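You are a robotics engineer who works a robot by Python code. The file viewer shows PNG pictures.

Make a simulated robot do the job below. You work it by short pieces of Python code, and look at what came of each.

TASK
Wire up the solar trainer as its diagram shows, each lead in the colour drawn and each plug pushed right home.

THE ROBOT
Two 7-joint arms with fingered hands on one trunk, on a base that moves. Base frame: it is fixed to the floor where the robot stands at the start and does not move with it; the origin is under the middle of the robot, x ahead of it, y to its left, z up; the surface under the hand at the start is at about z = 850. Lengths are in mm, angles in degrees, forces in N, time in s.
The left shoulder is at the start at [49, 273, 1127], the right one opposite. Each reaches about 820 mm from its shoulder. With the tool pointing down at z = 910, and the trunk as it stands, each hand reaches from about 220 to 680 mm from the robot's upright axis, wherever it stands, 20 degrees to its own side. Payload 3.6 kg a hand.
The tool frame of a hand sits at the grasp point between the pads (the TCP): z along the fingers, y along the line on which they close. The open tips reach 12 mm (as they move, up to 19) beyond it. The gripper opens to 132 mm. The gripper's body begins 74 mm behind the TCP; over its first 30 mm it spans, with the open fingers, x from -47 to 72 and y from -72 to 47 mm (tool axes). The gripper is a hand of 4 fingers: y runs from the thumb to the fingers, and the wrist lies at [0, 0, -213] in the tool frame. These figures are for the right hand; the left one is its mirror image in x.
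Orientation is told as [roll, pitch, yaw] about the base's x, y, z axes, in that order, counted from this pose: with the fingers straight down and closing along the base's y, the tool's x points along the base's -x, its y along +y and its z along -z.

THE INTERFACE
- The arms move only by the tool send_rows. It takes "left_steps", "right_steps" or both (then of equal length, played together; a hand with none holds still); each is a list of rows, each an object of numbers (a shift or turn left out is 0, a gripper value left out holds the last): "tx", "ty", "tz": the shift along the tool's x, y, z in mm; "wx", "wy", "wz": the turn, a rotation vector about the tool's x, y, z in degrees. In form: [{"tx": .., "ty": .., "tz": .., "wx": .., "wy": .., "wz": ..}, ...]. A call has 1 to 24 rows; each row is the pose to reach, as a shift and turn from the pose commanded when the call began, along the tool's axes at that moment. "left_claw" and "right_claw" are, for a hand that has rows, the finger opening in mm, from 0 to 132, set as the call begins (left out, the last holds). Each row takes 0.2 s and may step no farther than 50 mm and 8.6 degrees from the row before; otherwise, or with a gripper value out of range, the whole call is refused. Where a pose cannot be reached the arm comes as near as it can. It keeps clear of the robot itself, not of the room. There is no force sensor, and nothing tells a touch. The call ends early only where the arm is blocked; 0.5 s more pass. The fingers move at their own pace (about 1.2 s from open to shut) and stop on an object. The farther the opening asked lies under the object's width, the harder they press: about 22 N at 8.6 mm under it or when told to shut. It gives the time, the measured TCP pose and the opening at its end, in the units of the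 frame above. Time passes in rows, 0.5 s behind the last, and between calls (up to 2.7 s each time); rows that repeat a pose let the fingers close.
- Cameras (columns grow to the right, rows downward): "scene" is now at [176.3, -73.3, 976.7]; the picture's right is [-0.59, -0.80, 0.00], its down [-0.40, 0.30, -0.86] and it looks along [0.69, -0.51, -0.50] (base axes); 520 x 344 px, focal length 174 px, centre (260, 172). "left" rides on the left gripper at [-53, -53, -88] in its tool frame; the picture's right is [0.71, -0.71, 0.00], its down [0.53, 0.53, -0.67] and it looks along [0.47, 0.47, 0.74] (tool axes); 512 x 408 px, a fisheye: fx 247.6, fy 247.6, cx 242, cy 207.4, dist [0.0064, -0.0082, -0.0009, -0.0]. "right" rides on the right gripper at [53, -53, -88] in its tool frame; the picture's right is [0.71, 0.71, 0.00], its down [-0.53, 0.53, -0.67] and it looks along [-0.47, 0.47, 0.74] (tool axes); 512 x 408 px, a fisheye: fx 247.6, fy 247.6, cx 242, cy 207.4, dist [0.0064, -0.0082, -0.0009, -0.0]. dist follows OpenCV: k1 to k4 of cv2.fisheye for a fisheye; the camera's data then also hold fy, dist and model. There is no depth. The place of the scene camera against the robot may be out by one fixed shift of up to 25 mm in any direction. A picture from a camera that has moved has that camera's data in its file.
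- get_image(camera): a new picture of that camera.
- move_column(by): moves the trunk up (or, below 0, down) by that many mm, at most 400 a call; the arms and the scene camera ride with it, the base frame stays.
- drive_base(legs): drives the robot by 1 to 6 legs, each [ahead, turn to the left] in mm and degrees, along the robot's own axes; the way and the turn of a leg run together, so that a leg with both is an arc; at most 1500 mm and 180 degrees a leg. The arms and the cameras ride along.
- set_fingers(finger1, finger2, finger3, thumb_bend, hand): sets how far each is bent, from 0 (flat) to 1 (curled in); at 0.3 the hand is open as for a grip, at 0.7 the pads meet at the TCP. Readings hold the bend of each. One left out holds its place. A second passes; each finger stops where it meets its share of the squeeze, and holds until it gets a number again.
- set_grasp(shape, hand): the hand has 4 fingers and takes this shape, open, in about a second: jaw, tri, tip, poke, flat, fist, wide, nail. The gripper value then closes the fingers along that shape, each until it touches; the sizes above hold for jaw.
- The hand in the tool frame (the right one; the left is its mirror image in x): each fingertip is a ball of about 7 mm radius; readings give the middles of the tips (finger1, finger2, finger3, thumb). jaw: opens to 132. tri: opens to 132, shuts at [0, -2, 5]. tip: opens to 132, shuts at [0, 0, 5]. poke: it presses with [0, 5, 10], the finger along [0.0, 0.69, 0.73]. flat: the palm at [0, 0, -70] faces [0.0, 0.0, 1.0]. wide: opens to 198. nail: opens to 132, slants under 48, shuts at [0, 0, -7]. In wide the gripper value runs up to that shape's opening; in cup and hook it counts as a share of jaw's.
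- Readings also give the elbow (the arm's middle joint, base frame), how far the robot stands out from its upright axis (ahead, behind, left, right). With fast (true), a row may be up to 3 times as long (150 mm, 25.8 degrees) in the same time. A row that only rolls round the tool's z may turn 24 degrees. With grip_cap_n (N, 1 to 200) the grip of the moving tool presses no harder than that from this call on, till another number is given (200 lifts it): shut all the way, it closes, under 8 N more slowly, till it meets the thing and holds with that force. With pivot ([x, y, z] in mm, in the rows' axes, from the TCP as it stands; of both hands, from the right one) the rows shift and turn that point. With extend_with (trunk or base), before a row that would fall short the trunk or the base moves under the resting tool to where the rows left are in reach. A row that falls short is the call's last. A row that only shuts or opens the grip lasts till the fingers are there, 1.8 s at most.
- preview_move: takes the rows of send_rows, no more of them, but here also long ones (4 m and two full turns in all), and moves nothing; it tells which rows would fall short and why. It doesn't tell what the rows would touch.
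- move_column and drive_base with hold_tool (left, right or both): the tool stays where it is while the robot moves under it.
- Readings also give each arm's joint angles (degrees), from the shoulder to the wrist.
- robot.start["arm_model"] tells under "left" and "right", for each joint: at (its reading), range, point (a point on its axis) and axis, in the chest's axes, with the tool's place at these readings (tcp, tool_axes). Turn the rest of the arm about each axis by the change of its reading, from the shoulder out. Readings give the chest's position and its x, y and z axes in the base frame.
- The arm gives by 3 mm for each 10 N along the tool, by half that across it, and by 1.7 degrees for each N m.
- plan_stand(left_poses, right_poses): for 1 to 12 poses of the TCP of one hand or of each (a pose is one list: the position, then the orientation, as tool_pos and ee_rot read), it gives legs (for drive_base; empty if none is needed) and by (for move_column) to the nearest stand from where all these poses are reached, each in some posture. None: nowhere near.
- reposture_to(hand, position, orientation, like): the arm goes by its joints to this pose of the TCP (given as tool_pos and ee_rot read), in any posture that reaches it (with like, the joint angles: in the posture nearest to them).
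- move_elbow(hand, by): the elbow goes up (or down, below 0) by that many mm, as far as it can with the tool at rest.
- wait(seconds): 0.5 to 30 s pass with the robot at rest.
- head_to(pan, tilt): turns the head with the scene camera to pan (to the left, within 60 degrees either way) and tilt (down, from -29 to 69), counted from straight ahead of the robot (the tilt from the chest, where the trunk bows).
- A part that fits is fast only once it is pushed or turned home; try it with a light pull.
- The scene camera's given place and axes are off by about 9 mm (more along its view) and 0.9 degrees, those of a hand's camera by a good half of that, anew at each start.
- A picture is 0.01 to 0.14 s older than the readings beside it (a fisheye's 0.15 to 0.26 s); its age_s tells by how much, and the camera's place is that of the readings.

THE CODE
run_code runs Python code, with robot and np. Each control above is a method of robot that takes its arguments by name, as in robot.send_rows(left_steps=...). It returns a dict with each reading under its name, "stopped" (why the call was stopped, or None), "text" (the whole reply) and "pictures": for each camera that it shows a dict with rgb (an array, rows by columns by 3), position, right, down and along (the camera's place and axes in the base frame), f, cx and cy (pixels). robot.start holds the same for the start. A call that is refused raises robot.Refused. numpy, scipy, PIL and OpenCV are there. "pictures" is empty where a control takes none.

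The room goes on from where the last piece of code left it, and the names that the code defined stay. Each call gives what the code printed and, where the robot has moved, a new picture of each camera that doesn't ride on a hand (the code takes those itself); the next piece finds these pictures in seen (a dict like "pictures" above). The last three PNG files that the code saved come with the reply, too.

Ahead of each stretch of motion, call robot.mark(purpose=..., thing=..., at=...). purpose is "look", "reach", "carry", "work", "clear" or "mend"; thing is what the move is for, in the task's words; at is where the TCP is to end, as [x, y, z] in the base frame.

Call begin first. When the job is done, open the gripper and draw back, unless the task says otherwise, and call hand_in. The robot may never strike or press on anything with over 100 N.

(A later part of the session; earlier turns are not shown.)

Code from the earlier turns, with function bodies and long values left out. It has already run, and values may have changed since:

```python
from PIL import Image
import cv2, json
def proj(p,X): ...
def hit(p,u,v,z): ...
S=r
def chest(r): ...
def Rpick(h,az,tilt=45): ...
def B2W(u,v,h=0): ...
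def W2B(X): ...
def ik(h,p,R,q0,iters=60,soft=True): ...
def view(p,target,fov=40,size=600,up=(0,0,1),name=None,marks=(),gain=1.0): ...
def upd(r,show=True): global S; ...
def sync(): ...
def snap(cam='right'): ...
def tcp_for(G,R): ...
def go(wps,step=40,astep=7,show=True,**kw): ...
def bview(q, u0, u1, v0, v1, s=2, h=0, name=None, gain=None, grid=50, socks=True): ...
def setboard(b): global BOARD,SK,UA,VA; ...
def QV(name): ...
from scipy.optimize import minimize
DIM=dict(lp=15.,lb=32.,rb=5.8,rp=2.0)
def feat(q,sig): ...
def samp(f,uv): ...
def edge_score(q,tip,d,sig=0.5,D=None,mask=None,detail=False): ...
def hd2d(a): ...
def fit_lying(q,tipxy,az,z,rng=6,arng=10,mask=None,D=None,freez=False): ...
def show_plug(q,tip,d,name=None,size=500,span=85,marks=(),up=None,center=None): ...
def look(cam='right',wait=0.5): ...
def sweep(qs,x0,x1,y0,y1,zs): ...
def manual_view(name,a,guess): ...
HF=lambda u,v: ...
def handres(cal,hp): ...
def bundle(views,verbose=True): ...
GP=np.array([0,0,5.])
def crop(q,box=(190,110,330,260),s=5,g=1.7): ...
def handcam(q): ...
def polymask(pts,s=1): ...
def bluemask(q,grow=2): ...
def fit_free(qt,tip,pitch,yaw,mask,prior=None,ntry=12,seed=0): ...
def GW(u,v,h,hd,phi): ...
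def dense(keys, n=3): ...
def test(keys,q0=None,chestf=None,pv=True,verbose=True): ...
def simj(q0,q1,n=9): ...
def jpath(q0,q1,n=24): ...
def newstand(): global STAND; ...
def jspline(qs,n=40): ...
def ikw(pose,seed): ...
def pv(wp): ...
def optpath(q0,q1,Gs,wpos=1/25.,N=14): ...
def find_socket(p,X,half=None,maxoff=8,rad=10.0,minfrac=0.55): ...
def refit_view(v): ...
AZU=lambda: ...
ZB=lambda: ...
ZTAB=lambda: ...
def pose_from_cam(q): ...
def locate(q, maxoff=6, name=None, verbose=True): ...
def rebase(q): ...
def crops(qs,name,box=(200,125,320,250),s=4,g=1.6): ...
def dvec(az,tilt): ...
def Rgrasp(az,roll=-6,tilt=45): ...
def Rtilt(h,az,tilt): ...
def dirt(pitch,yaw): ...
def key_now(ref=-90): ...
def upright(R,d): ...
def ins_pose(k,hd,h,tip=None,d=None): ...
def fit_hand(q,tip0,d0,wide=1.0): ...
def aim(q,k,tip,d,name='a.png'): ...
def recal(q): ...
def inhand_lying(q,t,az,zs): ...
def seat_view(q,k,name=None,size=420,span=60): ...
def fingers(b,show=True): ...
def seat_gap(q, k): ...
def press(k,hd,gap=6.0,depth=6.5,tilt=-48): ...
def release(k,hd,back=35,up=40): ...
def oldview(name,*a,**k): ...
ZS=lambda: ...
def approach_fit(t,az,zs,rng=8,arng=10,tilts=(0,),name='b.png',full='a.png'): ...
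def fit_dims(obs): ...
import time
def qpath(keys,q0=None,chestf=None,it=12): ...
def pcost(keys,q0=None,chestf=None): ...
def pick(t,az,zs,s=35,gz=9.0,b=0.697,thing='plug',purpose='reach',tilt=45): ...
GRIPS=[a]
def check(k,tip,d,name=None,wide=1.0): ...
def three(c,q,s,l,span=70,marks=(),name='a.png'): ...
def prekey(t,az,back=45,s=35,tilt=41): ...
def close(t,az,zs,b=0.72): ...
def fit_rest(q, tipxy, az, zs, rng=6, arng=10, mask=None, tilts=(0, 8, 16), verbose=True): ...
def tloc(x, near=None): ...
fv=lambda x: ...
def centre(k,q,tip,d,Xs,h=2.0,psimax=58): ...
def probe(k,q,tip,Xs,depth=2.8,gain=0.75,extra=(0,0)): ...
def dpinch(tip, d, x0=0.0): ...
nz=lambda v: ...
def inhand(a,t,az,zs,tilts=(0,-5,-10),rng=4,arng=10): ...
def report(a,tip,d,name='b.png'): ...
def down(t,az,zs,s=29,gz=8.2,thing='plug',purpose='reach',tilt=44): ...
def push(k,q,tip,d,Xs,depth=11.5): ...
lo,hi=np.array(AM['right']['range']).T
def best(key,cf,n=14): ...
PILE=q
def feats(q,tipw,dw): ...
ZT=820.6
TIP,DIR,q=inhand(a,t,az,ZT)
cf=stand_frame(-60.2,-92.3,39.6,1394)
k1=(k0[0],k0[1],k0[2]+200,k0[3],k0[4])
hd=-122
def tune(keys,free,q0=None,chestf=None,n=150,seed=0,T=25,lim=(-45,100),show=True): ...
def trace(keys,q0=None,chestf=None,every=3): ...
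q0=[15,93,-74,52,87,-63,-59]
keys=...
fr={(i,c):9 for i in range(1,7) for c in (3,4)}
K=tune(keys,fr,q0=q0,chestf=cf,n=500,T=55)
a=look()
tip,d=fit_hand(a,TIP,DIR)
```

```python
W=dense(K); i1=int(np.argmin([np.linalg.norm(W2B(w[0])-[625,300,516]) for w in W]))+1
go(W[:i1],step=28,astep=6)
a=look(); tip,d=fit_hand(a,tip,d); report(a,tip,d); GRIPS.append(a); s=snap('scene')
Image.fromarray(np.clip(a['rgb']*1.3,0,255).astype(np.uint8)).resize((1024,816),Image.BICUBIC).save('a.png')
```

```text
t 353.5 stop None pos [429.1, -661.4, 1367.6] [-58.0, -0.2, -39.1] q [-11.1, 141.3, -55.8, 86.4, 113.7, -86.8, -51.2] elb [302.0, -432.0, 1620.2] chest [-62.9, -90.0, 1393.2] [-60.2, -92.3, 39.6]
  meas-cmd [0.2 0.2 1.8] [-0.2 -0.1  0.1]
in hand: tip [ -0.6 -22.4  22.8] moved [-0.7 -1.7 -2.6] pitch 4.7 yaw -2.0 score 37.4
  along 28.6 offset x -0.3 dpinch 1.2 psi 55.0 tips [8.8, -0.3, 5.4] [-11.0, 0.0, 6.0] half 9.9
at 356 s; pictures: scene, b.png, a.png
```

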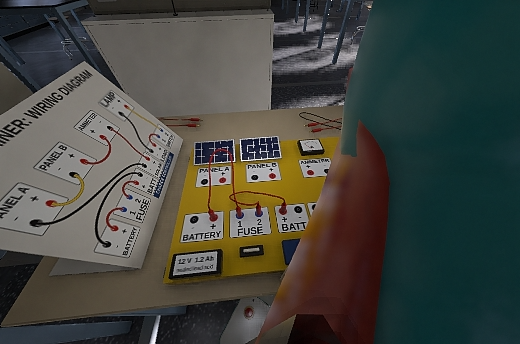

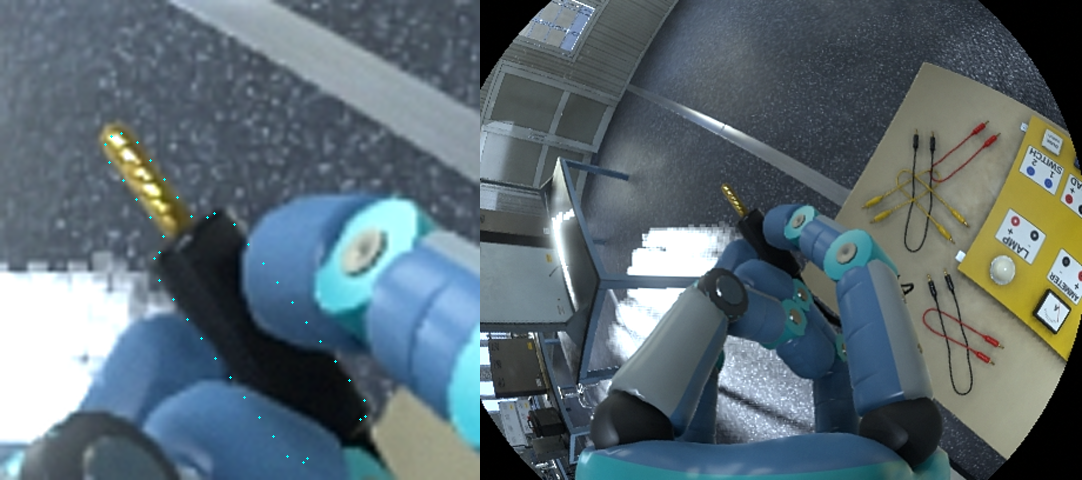

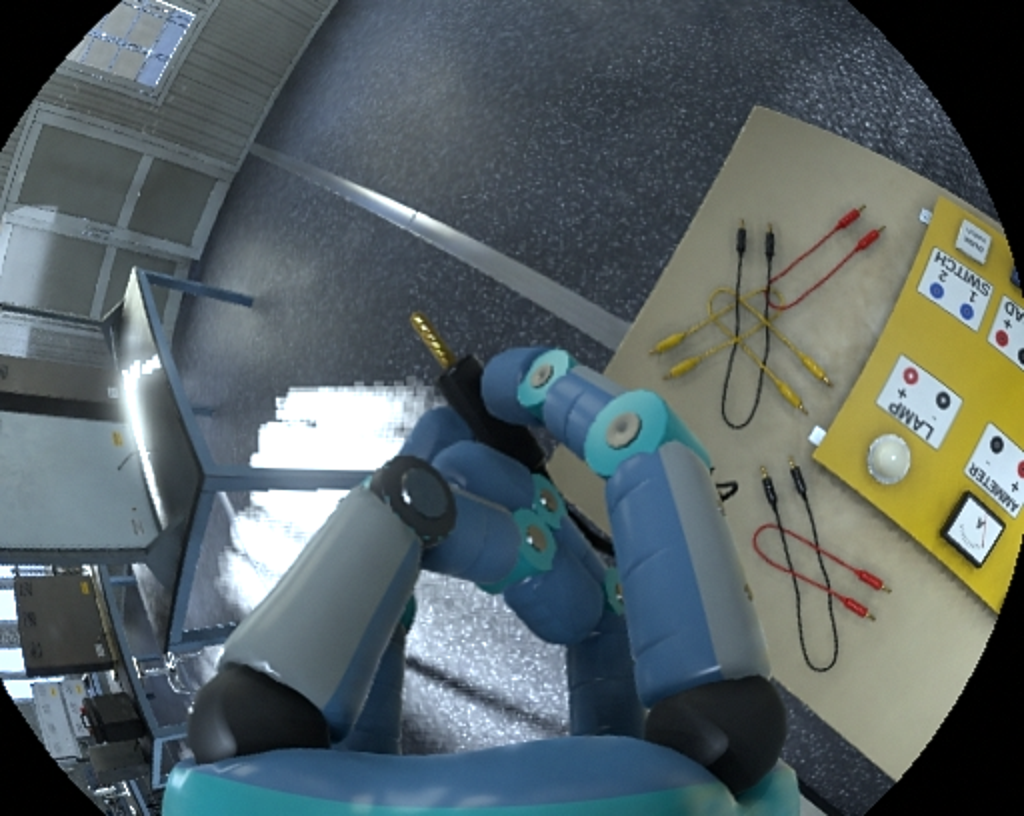

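```python
c,C=chest(S); qn=np.array(S['right_joint angles'])
for P in ((590,120,505),(570,105,505),(550,90,505),(530,80,505),(560,50,505),(600,60,505)):
    res=[]
    for hh in range(-200,-109,10):
        for ph in (-45,-35,-25,-15):
            p,R=GW(*P,hh,ph); q_,e,_=ik('right',C.T@(p-c),C.T@R,np.array([5,138,-65,112,110,-105,-20.]),40)
            if e<1: res.append((round(np.minimum(q_-lo,hi-q_).min()),hh,ph,tuple(q_.round().astype(int).tolist()),(np.array(P[:2])-55*hd2d(hh-AZU())[:2]).round().tolist()))
    res.sort(reverse=True); print(P,res[:2])
```

```text
(590, 120, 505) [(8, -170, -35, (-14, 139, -65, 102, 132, -107, -25), [567.0, 170.0]), (7, -160, -45, (-26, 140, -54, 108, 126, -106, -23), [559.0, 165.0])]
(570, 105, 505) [(6, -160, -45, (-24, 141, -54, 113, 128, -107, -18), [539.0, 150.0]), (5, -170, -35, (-13, 142, -65, 107, 134, -107, -21), [547.0, 155.0])]
(550, 90, 505) [(6, -180, -35, (-13, 141, -67, 107, 142, -109, -18), [536.0, 143.0]), (5, -160, -45, (-21, 142, -53, 117, 130, -107, -14), [519.0, 135.0])]
(530, 80, 505) [(5, -170, -45, (-22, 141, -54, 115, 138, -110, -13), [507.0, 130.0]), (5, -180, -45, (-27, 141, -56, 109, 145, -110, -18), [516.0, 133.0])]
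(560, 50, 505) [(6, -170, -45, (-10, 141, -67, 120, 132, -107, -12), [537.0, 100.0]), (6, -180, -45, (-11, 139, -72, 114, 137, -109, -15), [546.0, 103.0])]
(600, 60, 505) [(8, -170, -45, (-13, 139, -71, 114, 127, -105, -19), [577.0, 110.0]), (7, -180, -45, (-13, 136, -76, 107, 133, -108, -22), [586.0, 113.0])]
at 356 s; pictures: none, as the robot has not moved
```

```python
k0=tuple(key_now(-130))
keys=[k0,(605,200,526,-150,-30),(565,100,518,-165,-42),(540,85,460,-163,-38),(485,100,285,-142,-5),(362,70,90,-125,40),(260,5,55,-118,88),(251,0,42,-118,97)]
fr={(i,c):7 for i in range(1,6) for c in (3,4)}; fr.update({(i,0):8 for i in (3,4,5)}); fr.update({(4,2):20,(4,1):14,(5,1):12,(5,2):10})
K=tune(keys,fr,n=300,T=40); trace(K); pv(dense(K))
```

```text
cost 91.3 -> 84.9 in 299
[[ 629.  299.  513. -129.  -13.]
 [ 605.  200.  526. -157.  -30.]
 [ 565.  100.  518. -165.  -45.]
 [ 541.   85.  460. -166.  -38.]
 [ 484.  100.  295. -142.   -6.]
 [ 361.   72.   86. -129.   43.]
 [ 260.    5.   55. -118.   88.]
 [ 251.    0.   42. -118.   97.]]
[623. 287. 521.] [-11. 139. -54.  83. 114. -95. -48.] 0.0
[607. 222. 527.] [ -18.  139.  -55.   87.  122. -106.  -38.] 0.0
[568. 112. 520.] [ -23.  142.  -57.  109.  130. -109.  -23.] 0.0
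[527.  90. 429.] [-21. 135. -50. 116. 135. -97.  -5.] 0.0
[499. 100. 345.] [-18. 128. -41. 125. 121. -83.   8.] 0.0
[463. 101. 258.] [-19. 117. -35. 132. 100. -70.  22.] 0.0
[412.  89. 156.] [-22.  96. -35. 134.  67. -65.  36.] 0.0
[361.  72.  92.] [-27.  82. -38. 134.  35. -57.  43.] 0.0
[312.  42.  76.] [-36.  71. -37. 134.   5. -45.  46.] 0.0
[270.   9.  63.] [-45.  55. -34. 125. -23. -24.  50.] 0.0
[255.  -1.  45.] [-52.  35. -22. 112. -41.   1.  51.] 0.0
  preview 32 rows: every row is in reach
at 360 s; pictures: scene
```

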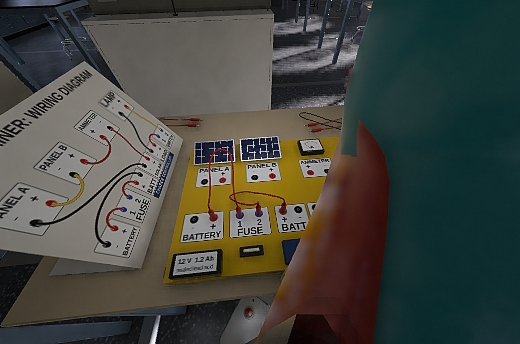

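```python
W=dense(K); i1=int(np.argmin([np.linalg.norm(W2B(w[0])-[400,86,135]) for w in W]))+1
go(W[:i1],step=26,astep=6)
a=look(); q=locate(a); tip,d=fit_hand(a,tip,d); report(a,tip,d); GRIPS.append(a); l=locate(snap('left'))
bview(l,200,660,-60,280,s=1.8,h=5,name='a.png');
```

```text
t 369.1 stop None pos [277.2, -385.4, 979.4] [-16.4, 0.1, -42.0] q [-25.0, 89.9, -33.8, 133.8, 56.4, -63.5, 37.9] elb [307.4, -554.0, 1380.3] chest [-63.0, -90.0, 1393.2] [-60.2, -92.3, 39.6]
  meas-cmd [ 0.3 -1.9  2. ] [-0.1  0.2 -0.2]
located by 15 sockets: shift [-1.5  0.7 -0.5] rot [ 0.09 -0.07  0.  ] rms 0.07
in hand: tip [  1.  -21.   23.8] moved [1.6 1.5 1. ] pitch -3.5 yaw 3.1 score 25.5
  along 28.1 offset x -0.2 dpinch 1.2 psi 51.0 tips [8.3, 0.2, 4.8] [-7.5, -0.6, 5.1] half 7.9
located by 10 sockets: shift [ 0.6 -0.4 -0.1] rot [ 0.12 -0.01  0.04] rms 0.06
at 370 s; pictures: scene, b.png, a.png
```

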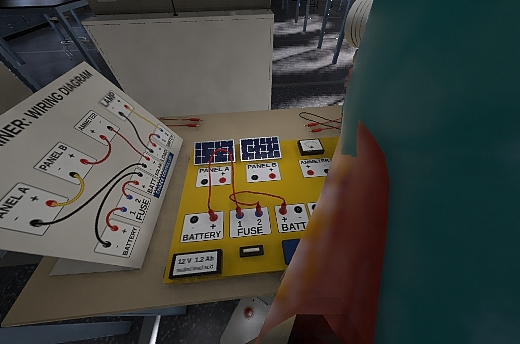

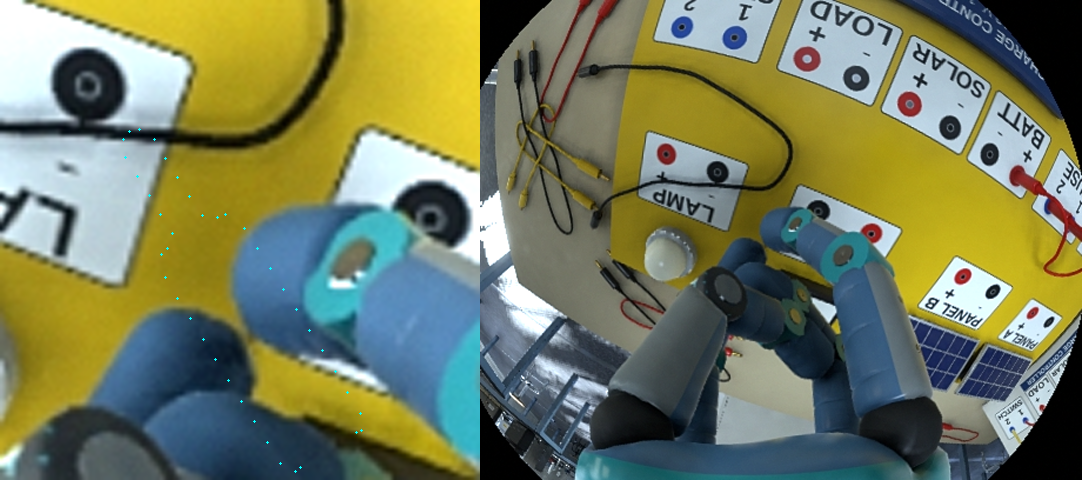

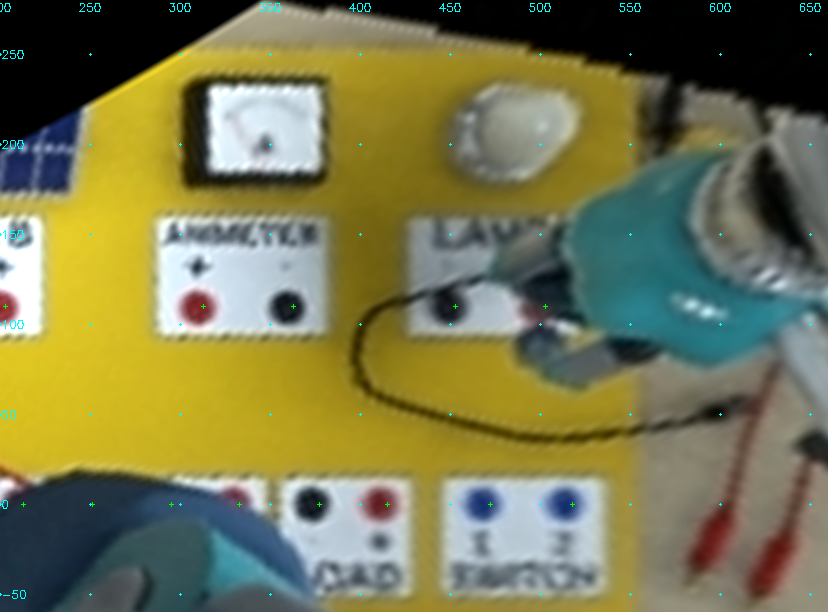

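```python
ims=[]
for c in (B2W(600,50,-15),B2W(575,195,-15)):
    row=[view(x,c,2*np.degrees(np.arctan(70/np.linalg.norm(c-x['position']))),450,gain=1.5,up=(0,0,1) if x is q else VA)[0] for x in (q,l)]
    ims.append(np.hstack(row))
Image.fromarray(np.vstack(ims)).save('a.png')
bview(q,380,820,-90,330,s=2,h=-24,name='b.png',socks=False); print(W2B(q['position']).round(),W2B(l['position']).round())
```

```text
[395.  21. 223.] [-152.   -4.  708.]
at 370 s; pictures: a.png, b.png
```

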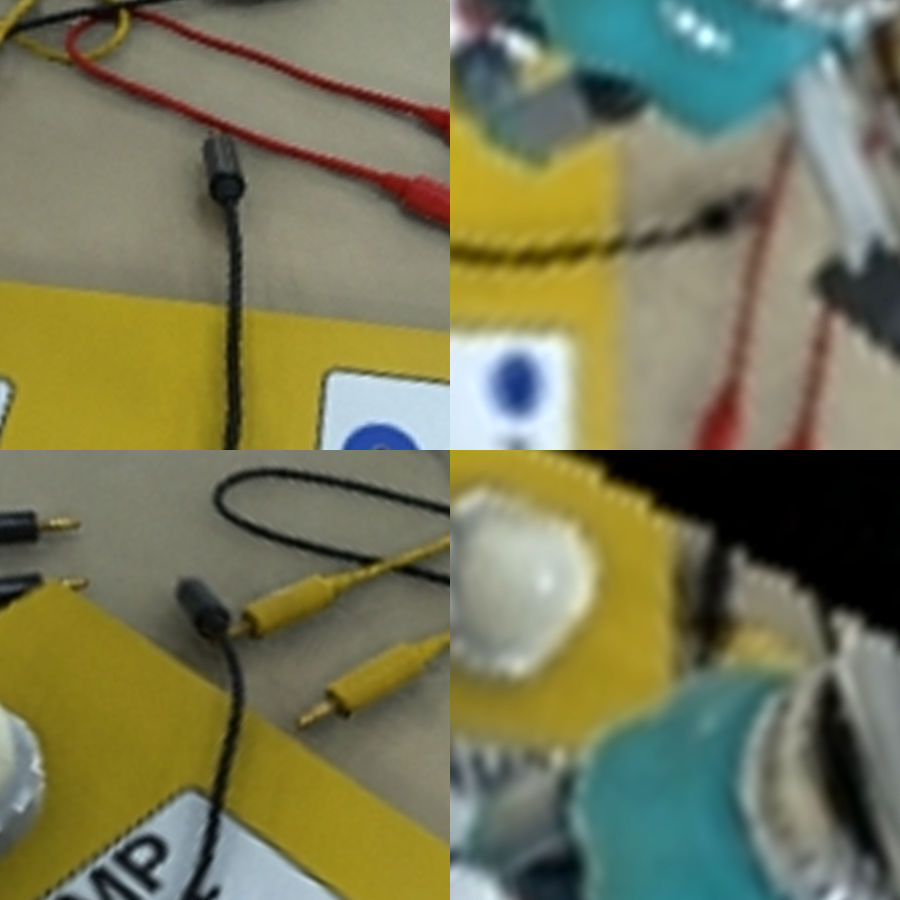

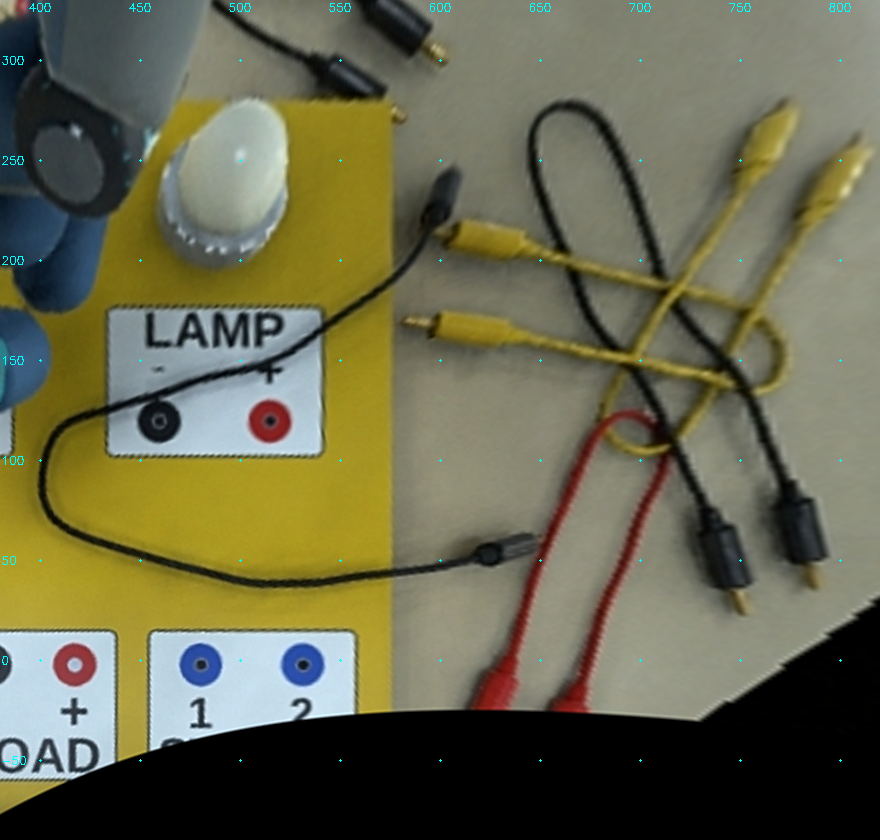

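```python
c=B2W(600,50,-15); fvv=lambda x,c,sp=70:2*np.degrees(np.arctan(sp/np.linalg.norm(c-x['position'])))
vq=view(q,c,fvv(q,c),450)[1]; vl=view(l,c,fvv(l,c),450,up=VA)[1]
def fit_pin_on(qs,tip0,az0,tl0,zs,rng=8):
    # plug with its pin on the surface, seen by one or more cameras
    def pose(x):
        d=dvec(x[2]*3,x[3]*3); return np.r_[x[:2],zs+DIM['rp']*(1-np.sin(np.radians(x[3]*3)))],d
    def sc(x,sig): return -sum(w*edge_score(qq,*pose(x),sig,None,m) for qq,m,w in qs)
    st=sorted([(sc(x,1.0),i,x) for i,x in enumerate(np.array([tip0[0]+dx,tip0[1]+dy,(az0+da)/3,(tl0+dt)/3]) for dx in np.arange(-rng,rng+.1,rng/2) for dy in np.arange(-rng,rng+.1,rng/2) for da in (-10,0,10) for dt in (-12,0,12))],key=lambda t:t[0])
    rs=[]
    for _,_,x in st[:5]:
        for sig in (1.0,0.4): r=minimize(sc,x,args=(sig,),method='Nelder-Mead',options=dict(initial_simplex=x+np.vstack([0*x,np.eye(4)*1.2]),xatol=.03,fatol=.005)); x=r.x
        rs.append((r.fun,x))
    f,x=min(rs,key=lambda t:t[0]); t,d=pose(x); print('  tip',W2B(t).round(1),'heading',round(x[2]*3-AZU(),1),'tilt',round(x[3]*3,1),'score',round(-f,1)); return t,x[2]*3,x[3]*3
t,az,tl=fit_pin_on([(q,None,1),(l,None,0.5)],B2W(645,58,-28),AZU()+14,35,ZT)
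ims=[show_plug(x,t,dvec(az,tl),size=400,span=90,up=(0,0,1) if x is q else VA) for x in (q,l)]
cr=[view(PILE,c,fvv(PILE,c,sp),400,gain=1.3,up=VA)[0] for c,sp in ((B2W(490,355,-28),70),(B2W(715,165,-28),70))]
Image.fromarray(np.vstack([np.hstack(ims),np.hstack(cr)])).resize((1200,1200),Image.BICUBIC).save('a.png')
```

```text
tip [633.1  53.5 -29.2] heading 6.7 tilt 41.7 score 103.5
at 370 s; pictures: a.png
```

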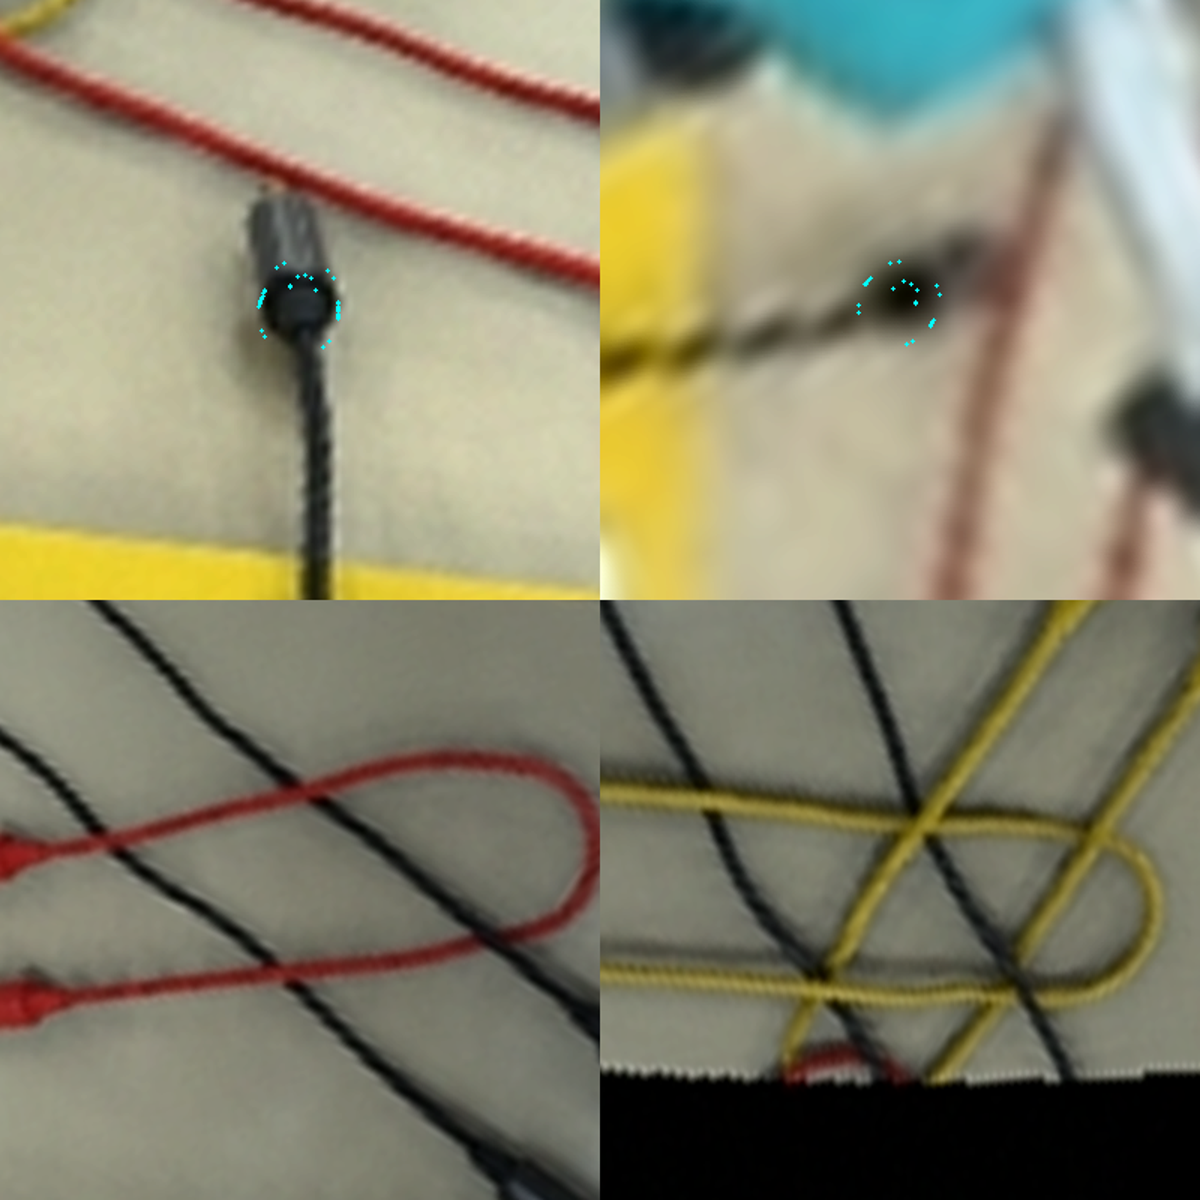

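```python
rebase(q)
def prekey3(t,az,tl,back=45,s=33,psi=50):
    tilt=90-psi-tl; R=Rpick('right',az,tilt); G=t-s*dvec(az,tl)
    return (*W2B(G-back*R[:,2]),az,45-tilt)
t=B2W(650,59,-28); az=AZU()+14; tl=23
k0=tuple(key_now(-130)); k1=prekey3(t,az,tl,48); print(np.round(k0),np.round(k1))
keys=[k0,(520,65,105,-112,28),k1]; test(keys,pv=False)
robot.mark(purpose="mend",thing="fallen plug of the black lead",at=list(GW(*k1)[0].round()))
fingers(0.645,False)
go(dense(keys),step=32,astep=7.5)
a=look(); q1=locate(a); rebase(q1)
t,az,tl=fit_pin_on([(q1,bluemask(a),1)],t,az,tl,ZT)
im=show_plug(q1,t,dvec(az,tl),size=408); Image.fromarray(np.hstack([im,np.clip(a['rgb']*1.4,0,255).astype(np.uint8)])).save('b.png')
```

```text
[ 395.   82.  123. -132.   29.] [607.  48.  31. -91.  28.]
err 0.1 margin [ 29.  49.  84.   9. 114.  58. 136.] maxstep 9.0 end [-36.  85. -63. 113.   1. -39.  28.] elb [ 262. -580. 1363.]
t 373.2 stop None pos [190.2, -582.3, 884.2] [-17.0, -0.3, -0.2] q [-46.5, 81.3, -49.0, 111.5, 5.1, -38.6, 17.7] elb [231.2, -592.8, 1364.4] chest [-63.1, -90.0, 1393.2] [-60.2, -92.3, 39.6]
  meas-cmd [ 1.5 -3.3 -1.8] [-0.  -0.3  0.4]
located by 3 sockets: shift [ 0.1 -0.7  0.2] rot [ 0.   -0.03 -0.03] rms 0.05
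  tip [655.7  61.5 -28.4] heading 11.8 tilt 16.8 score 53.4
at 374 s; pictures: scene, b.png
```

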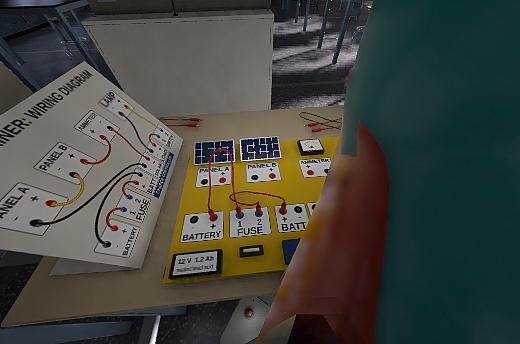

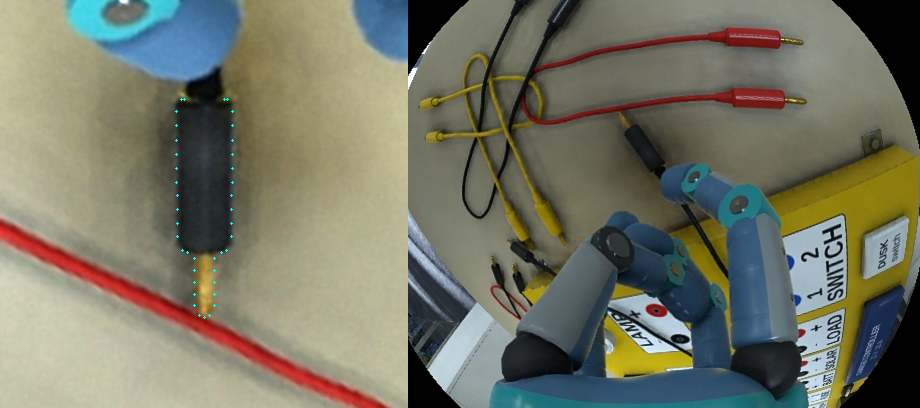

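```python
t,az,tl=fit_pin_on([(q1,bluemask(a),1),(q,None,0.7)],t,az,tl,ZT,rng=2)
R=Rpick('right',az,19); G=t-33*dvec(az,tl); print(W2B(G).round(1))
robot.mark(purpose="mend",thing="fallen plug of the black lead",at=list(tcp_for(G,R).round()))
go([(tcp_for(G,R)-14*R[:,2],R),(tcp_for(G-[0,0,0.7],R),R)],step=12,show=False)
def inhand3(a,t,az,tl,zs):
    q=locate(recal(a),verbose=False); t2,az2,tl2=fit_pin_on([(q,bluemask(a),1)],t,az,tl,zs,rng=3); pos,R=pose_from_cam(q)
    tip,d=R.T@(t2-pos),R.T@dvec(az2,tl2); print('  tip in tool',tip.round(1),'dir',d.round(3),'G over surface',round((pos+R@GP)[2]-zs,1)); report(a,tip,d); return tip,d,q
a=look(); tip,d,q=inhand3(a,t,az,tl,ZT)
```

```text
tip [655.4  61.6 -28.5] heading 13.4 tilt 20.1 score 97.2
[625.2  54.4 -17.2]
  tip [656.4  62.3 -28.2] heading 10.2 tilt 11.4 score 44.4
  tip in tool [  0.1 -27.4  25.2] dir [ 0.054 -0.862  0.503] G over surface 11.9
  along 33.8 offset x -1.8 dpinch 0.3 psi 60.0 tips [17.1, -0.3, 5.3] [-16.0, 0.1, 5.3] half 16.55
at 376 s; pictures: scene, b.png
```

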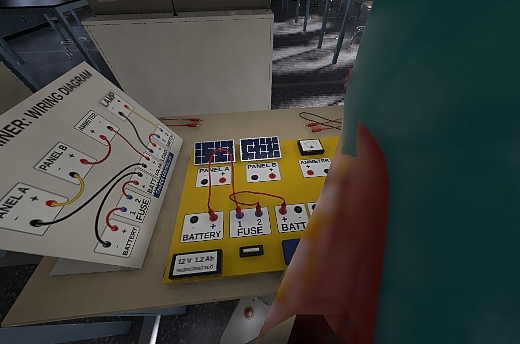

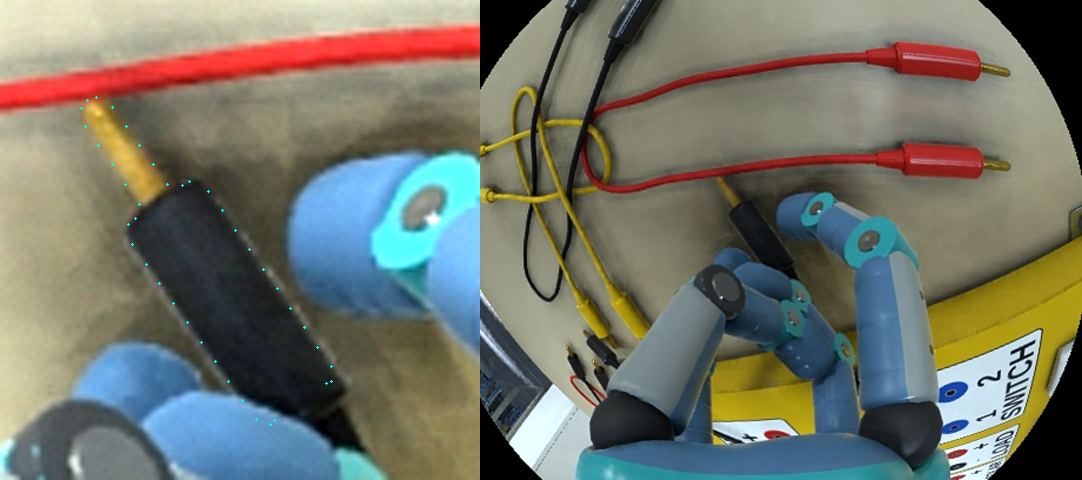

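```python
fingers(0.697); a=look(); q=locate(recal(a),verbose=False); pos,R=pose_from_cam(q)
tip0=R.T@(t-pos); d0=R.T@dvec(az,17.5); TIP,DIR=fit_hand(a,tip0,d0); report(a,TIP,DIR); GRIPS.append(a)
rebase(q); k0=tuple(key_now()); print(np.round(k0)); k='BATT-'; hd=-122
keys=[k0,(618,52,35,-92,28),(560,35,95,-100,35),(430,22,110,-110,55),(300,8,75,-119,85),(256,1,50,hd,96),(251,0,40,hd,98)]
K=tune(keys,{(i,c):10 for i in (2,3,4) for c in (3,4)},n=120); trace(K)
```

```text
tips [9.3, -0.2, 7.0] [-10.4, -0.2, 6.8]
in hand: tip [  0.4 -28.6  23. ] moved [-0.3 -2.5 -2.2] pitch 4.3 yaw -0.8 score 33.6
  along 33.8 offset x 0.9 dpinch 1.9 psi 58.0 tips [9.3, -0.2, 7.0] [-10.4, -0.2, 6.8] half 9.85
[625.  55. -18. -91.  26.]
cost 23.0 -> 18.0 in 119
[[ 625.   55.  -18.  -91.   26.]
 [ 618.   52.   35.  -92.   28.]
 [ 560.   35.   95. -103.   39.]
 [ 430.   22.  110. -112.   61.]
 [ 300.    8.   75. -120.   89.]
 [ 256.    1.   50. -122.   96.]
 [ 251.    0.   40. -122.   98.]]
[619.  53.  27.] [-42.  82. -55. 109.   5. -37.  22.] 0.0
[549.  33. 103.] [-53.  97. -49. 127. -13. -29.  56.] 0.0
[436.  22. 115.] [-50.  95. -47. 134. -34. -30.  80.] 0.0
[345.  12.  96.] [-45.  78. -47. 130. -56. -30.  93.] 0.0
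[255.  -1.  43.] [-37.  53. -49. 112. -85. -29. 111.] 0.0
[255.  -1.  43.] [-37.  53. -49. 112. -85. -29. 111.] 0.0
at 378 s; pictures: scene, b.png
```

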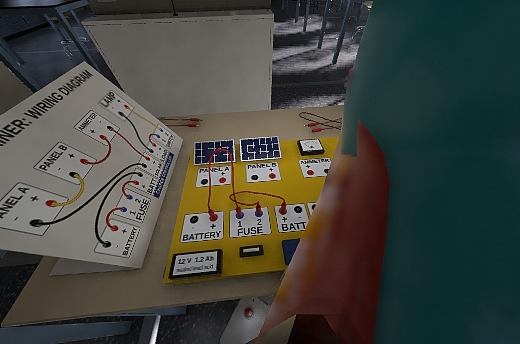

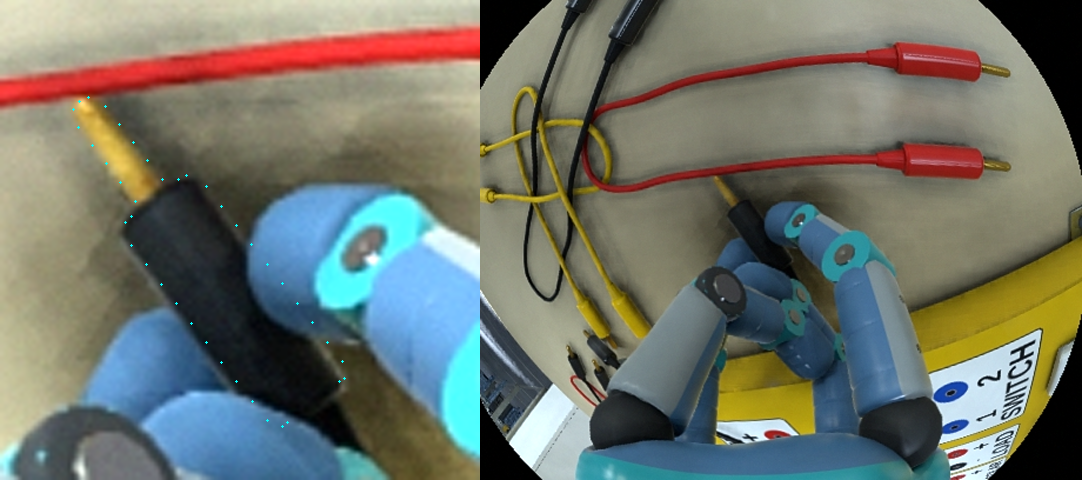

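```python
def refit(a,tip,d):
    out=[]; qt=handcam(a); m=bluemask(a); m[:165]=0
    import io,contextlib
    for dx in (0,-1.2,1.2):
        with contextlib.redirect_stdout(io.StringIO()): t1,d1=fit_hand(a,tip+[dx,0,0],d,1.5)
        out.append((edge_score(qt,t1,d1,0.4,None,m),t1,d1))
    f,t1,d1=max(out,key=lambda o:o[0]); print('  refit',t1.round(1),d1.round(3),round(f,1)); return t1,d1
TIP,DIR=refit(a,TIP,DIR); report(a,TIP,DIR,'a.png')
W=dense(K[:-1]); i1=int(np.argmin([np.linalg.norm(W2B(w[0])-[450,22,112]) for w in W]))+1
robot.mark(purpose="carry",thing="black lead to BATT minus",at=list(GW(*K[-1])[0].round()))
go(W[:i1],step=22,astep=7,show=False)
a=look(); tip,d=refit(a,TIP,DIR); report(a,tip,d); GRIPS.append(a)
```

```text
refit [  0.6 -28.4  23.5] [ 0.018 -0.83   0.558] 34.6
  along 33.9 offset x 0.0 dpinch -0.4 psi 56.0 tips [9.3, -0.2, 7.0] [-10.4, -0.2, 6.8] half 9.85
  refit [  0.5 -28.8  22.7] [-0.005 -0.833  0.554] 55.4
  along 33.8 offset x 0.7 dpinch -0.0 psi 56.0 tips [9.3, -0.2, 7.0] [-10.4, -0.2, 6.8] half 9.85
at 381 s; pictures: scene, a.png, b.png
```

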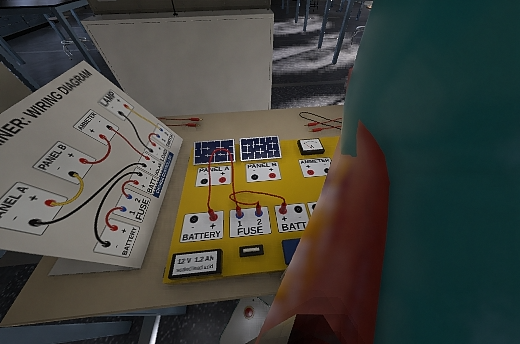

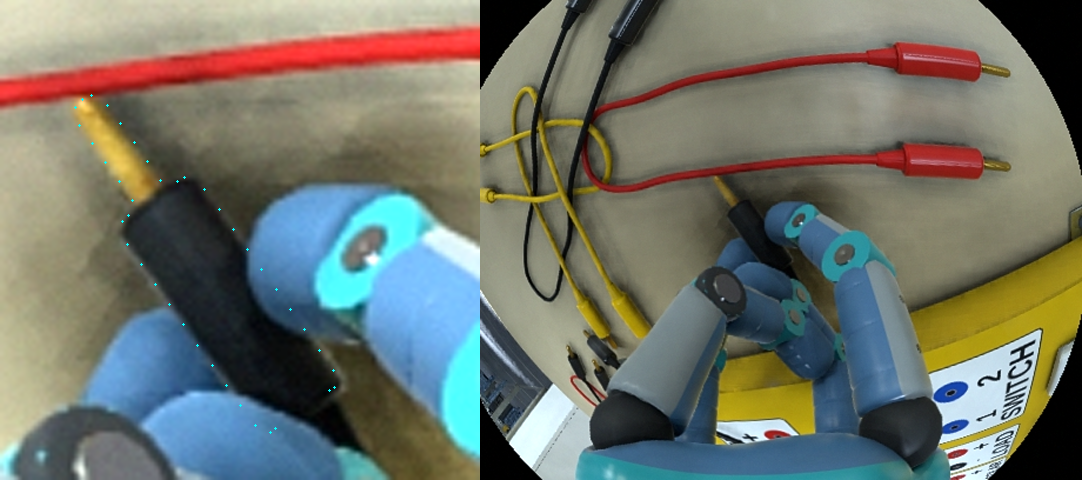

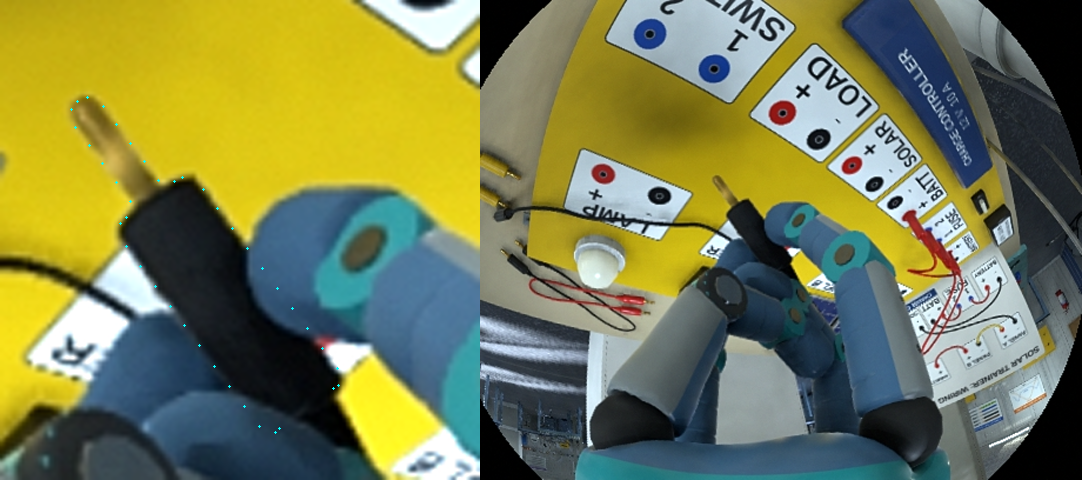

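```python
TIP,DIR=tip,d
def check(k,tip,d,name=None):
    a=look(); q=locate(a,name=name); tip,d=refit(a,tip,d); Xs=aim(q,k,tip,d,'b.png'); print('  tips',S['right_fingertips'][0],S['right_fingertips'][2],'camera',W2B(q['position']).round(),'q',S['right_joint angles'])
    g=min(2.0,235/max(np.percentile(a['rgb'].max(2),97),1)); im=np.array(Image.open('b.png').resize((408,408)))
    Image.fromarray(np.hstack([im,np.clip(a['rgb']*float(g),0,255).astype(np.uint8)])).save('b.png')
    return a,q,tip,d,Xs
go(W[i1:]+[ins_pose(k,hd,11)],step=22,astep=7)
a,q,tip,d,Xs=check(k,TIP,DIR)
```

```text
t 384.0 stop None pos [230.1, -226.7, 897.7] [56.2, 0.2, -32.3] q [-43.6, 47.5, -39.4, 110.4, -101.3, -22.5, 121.9] elb [114.7, -567.3, 1235.7] chest [-62.9, -89.8, 1393.9] [-60.2, -92.3, 39.6]
  meas-cmd [-0.7  0.  -0.3] [-0.2  0.  -0.3]
located by 6 sockets: shift [-1.   0.  -0.9] rot [-0.11  0.06  0.05] rms 0.08
  refit [  1.7 -29.1  21.5] [ 0.    -0.831  0.556] 54.6
pin - hole [-1.97  0.52 10.85] lean [-0.1  0.1]
  tips [9.3, -0.2, 7.0] [-10.4, -0.2, 6.8] camera [332. -84.  47.] q [-43.6, 47.5, -39.3, 110.5, -101.1, -22.4, 121.7]
at 385 s; pictures: scene, b.png
```

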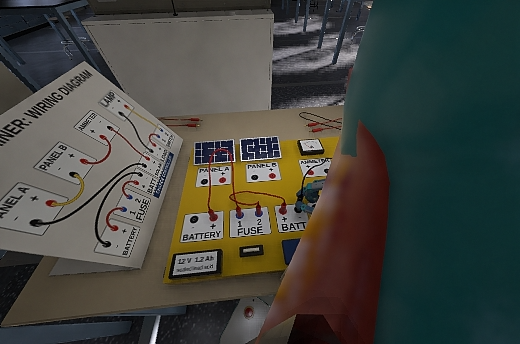

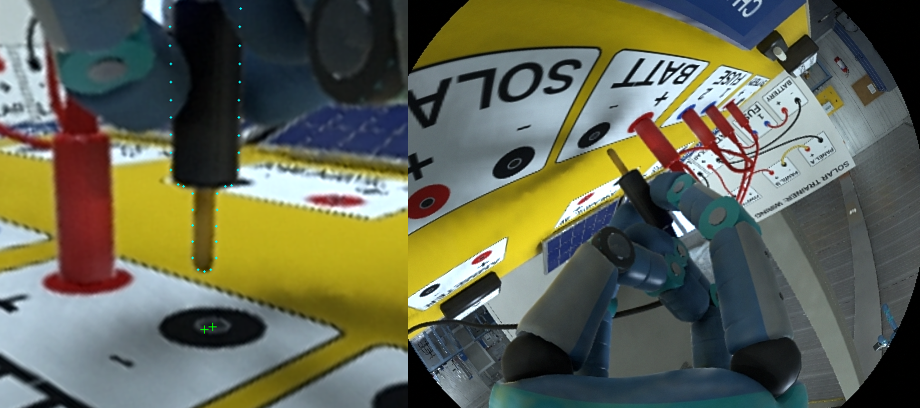

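```python
def pose5(x):
    al,de,x0,ps,yw=x; ps=np.radians(ps); yw=np.radians(yw)
    d=np.array([np.sin(yw),-np.sin(ps)*np.cos(yw),np.cos(ps)*np.cos(yw)]); e=np.array([0,np.cos(ps),np.sin(ps)])
    return GP+[x0,0,0]+de*e+al*d,d
def par5(tip,d):
    v=tip-GP; ps=np.arctan2(-d[1],d[2]); e=np.array([0,np.cos(ps),np.sin(ps)]); al,de,x0=np.linalg.solve(np.stack([d,e,[1,0,0]],1),v)
    return np.array([al,de,x0,np.degrees(ps),np.degrees(np.arcsin(d[0]))])
def refit(a,tip,d,sp=5,sy=2,verbose=True):
    qt=handcam(a); m=bluemask(a); m[:165]=0; x0=par5(tip,d); mu=x0.copy(); mu[2]=0; sg=np.array([2,2.5,0.4,sp,sy]); sc_=np.array([.6,.6,.3,2,1.5])
    def sc(y,sig):
        x=mu+y*sc_; return -edge_score(qt,*pose5(x),sig,None,m)+0.35*np.sum(((x-mu)/sg)**2)
    rs=[]
    for y0 in ([0,0,0,0,0],[0,2,0,0,0],[0,-2,0,0,0],[0,0,0,3,0],[0,0,0,-2,0],[0,0,0,6,0],[0,0,0,0,2],[0,0,0,0,-2]):
        y=np.array(y0,float)
        for sig in (1.0,0.4): r=minimize(sc,y,args=(sig,),method='Nelder-Mead',options=dict(initial_simplex=y+np.vstack([0*y,np.eye(5)*0.9]),xatol=.03,fatol=.004,maxfev=400)); y=r.x
        rs.append((r.fun,y))
    f,y=min(rs,key=lambda t:t[0]); x=mu+y*sc_; t1,d1=pose5(x)
    if verbose: print('  refit along,delta,x,psi,yaw',x.round(1),'tip',t1.round(1),'score',round(-f,1))
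    return t1,d1
tip,d=refit(a,TIP,DIR); Xs=aim(q,k,tip,d,'a.png')
centre(k,q,tip,d,Xs,h=2.2,psimax=56)
a,q,tip,d,Xs=check(k,tip,d)
```

```text
refit along,delta,x,psi,yaw [34.1  0.6  0.1 58.2  1. ] tip [  0.7 -28.7  23.5] score 53.8
pin - hole [-0.15  1.57 10.13] lean [-2. -1.]
located by 5 sockets: shift [-0.6 -0.1 -1.3] rot [-0.03  0.05 -0.02] rms 0.06
  refit along,delta,x,psi,yaw [34.6  1.4 -0.3 60.4  2.2] tip [  1.  -29.4  23.3] score 52.9
pin - hole [-0.61  0.11  1.49] lean [-3.6 -3. ]
  tips [9.3, -0.2, 7.0] [-10.4, -0.2, 6.8] camera [332. -84.  39.] q [-43.0, 46.6, -39.7, 108.8, -101.5, -22.7, 121.2]
at 386 s; pictures: scene, a.png, b.png
```

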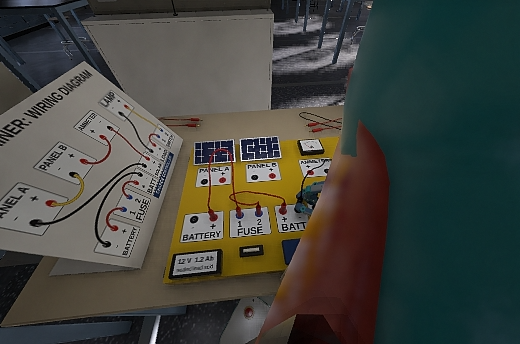

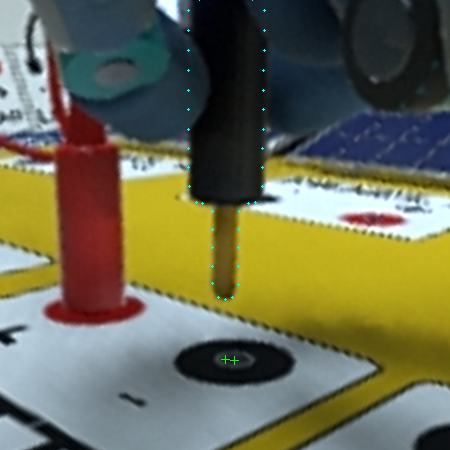

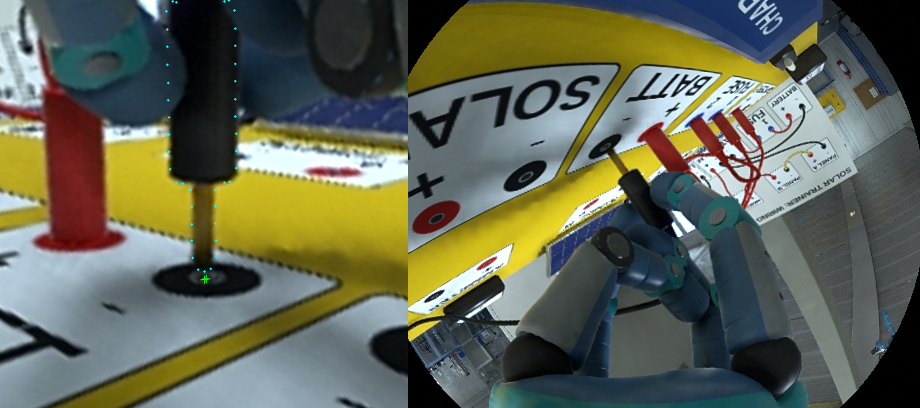

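```python
a,q2=probe(k,q,tip,Xs,depth=3.0,gain=0.3)
```

```text
located by 5 sockets: shift [-0.   0.6 -1.2] rot [-0.06  0.03  0.08] rms 0.07
  pin - hole if rigid [ 0.1  0.7 -1.2] tips [9.3, -0.2, 7.0] [-10.4, -0.2, 6.8]
at 388 s; pictures: scene, b.png
```

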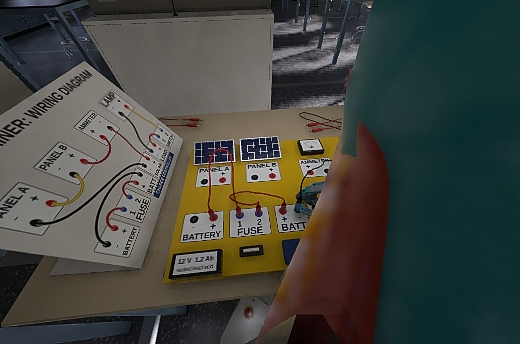

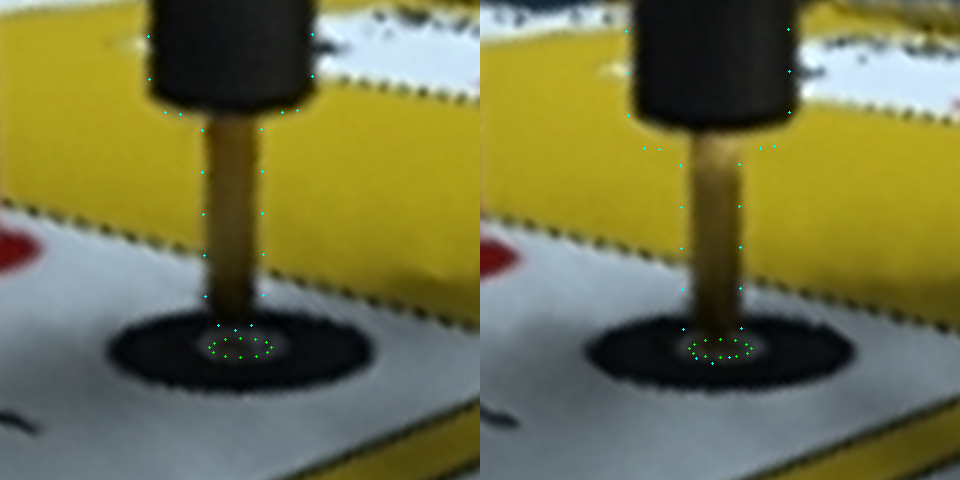

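```python
def zoom(q,Xs,name='a.png',sp=9):
    c=Xs+[0,0,2]; im,vq=view(q,c,2*np.degrees(np.arctan(sp/np.linalg.norm(c-q['position']))),600)
    im=(255*np.clip(im/170.,0,1)**0.6).astype(np.uint8); im2=im.copy(); f=Xs-q['position']; f[2]=0; f/=np.linalg.norm(f)
    for r in (-4,-2,0,2,4):
        u,v=proj(vq,Xs+r*f); cv2.line(im2,(int(u)+90,int(round(v))),(int(u)+130,int(round(v))),(0,255,0),1); cv2.putText(im2,str(r),(int(u)+135,int(v)+4),0,0.45,(0,255,0),1); cv2.circle(im2,(int(u),int(round(v))),1,(0,255,0),-1)
    Image.fromarray(np.hstack([im,im2])).save(name); return f
fw=zoom(q2,Xs)
t2,d2=refit(a,tip,d); pos,R=pose_from_cam(q2); tw=pos+R@t2; X=hit(q2,*proj(q2,tw),BOARD[2]); print('fit tip',(tw-Xs).round(2),'on plane',(X-Xs).round(2),(X-Xs)@fw)
```

```text
refit along,delta,x,psi,yaw [33.2  1.4 -0.6 58.4  0.7] tip [ -0.2 -27.5  23.6] score 51.1
fit tip [1.78 1.18 0.11] on plane [2.08 1.35 0.  ] 2.4789098433696135
at 388 s; pictures: a.png
```

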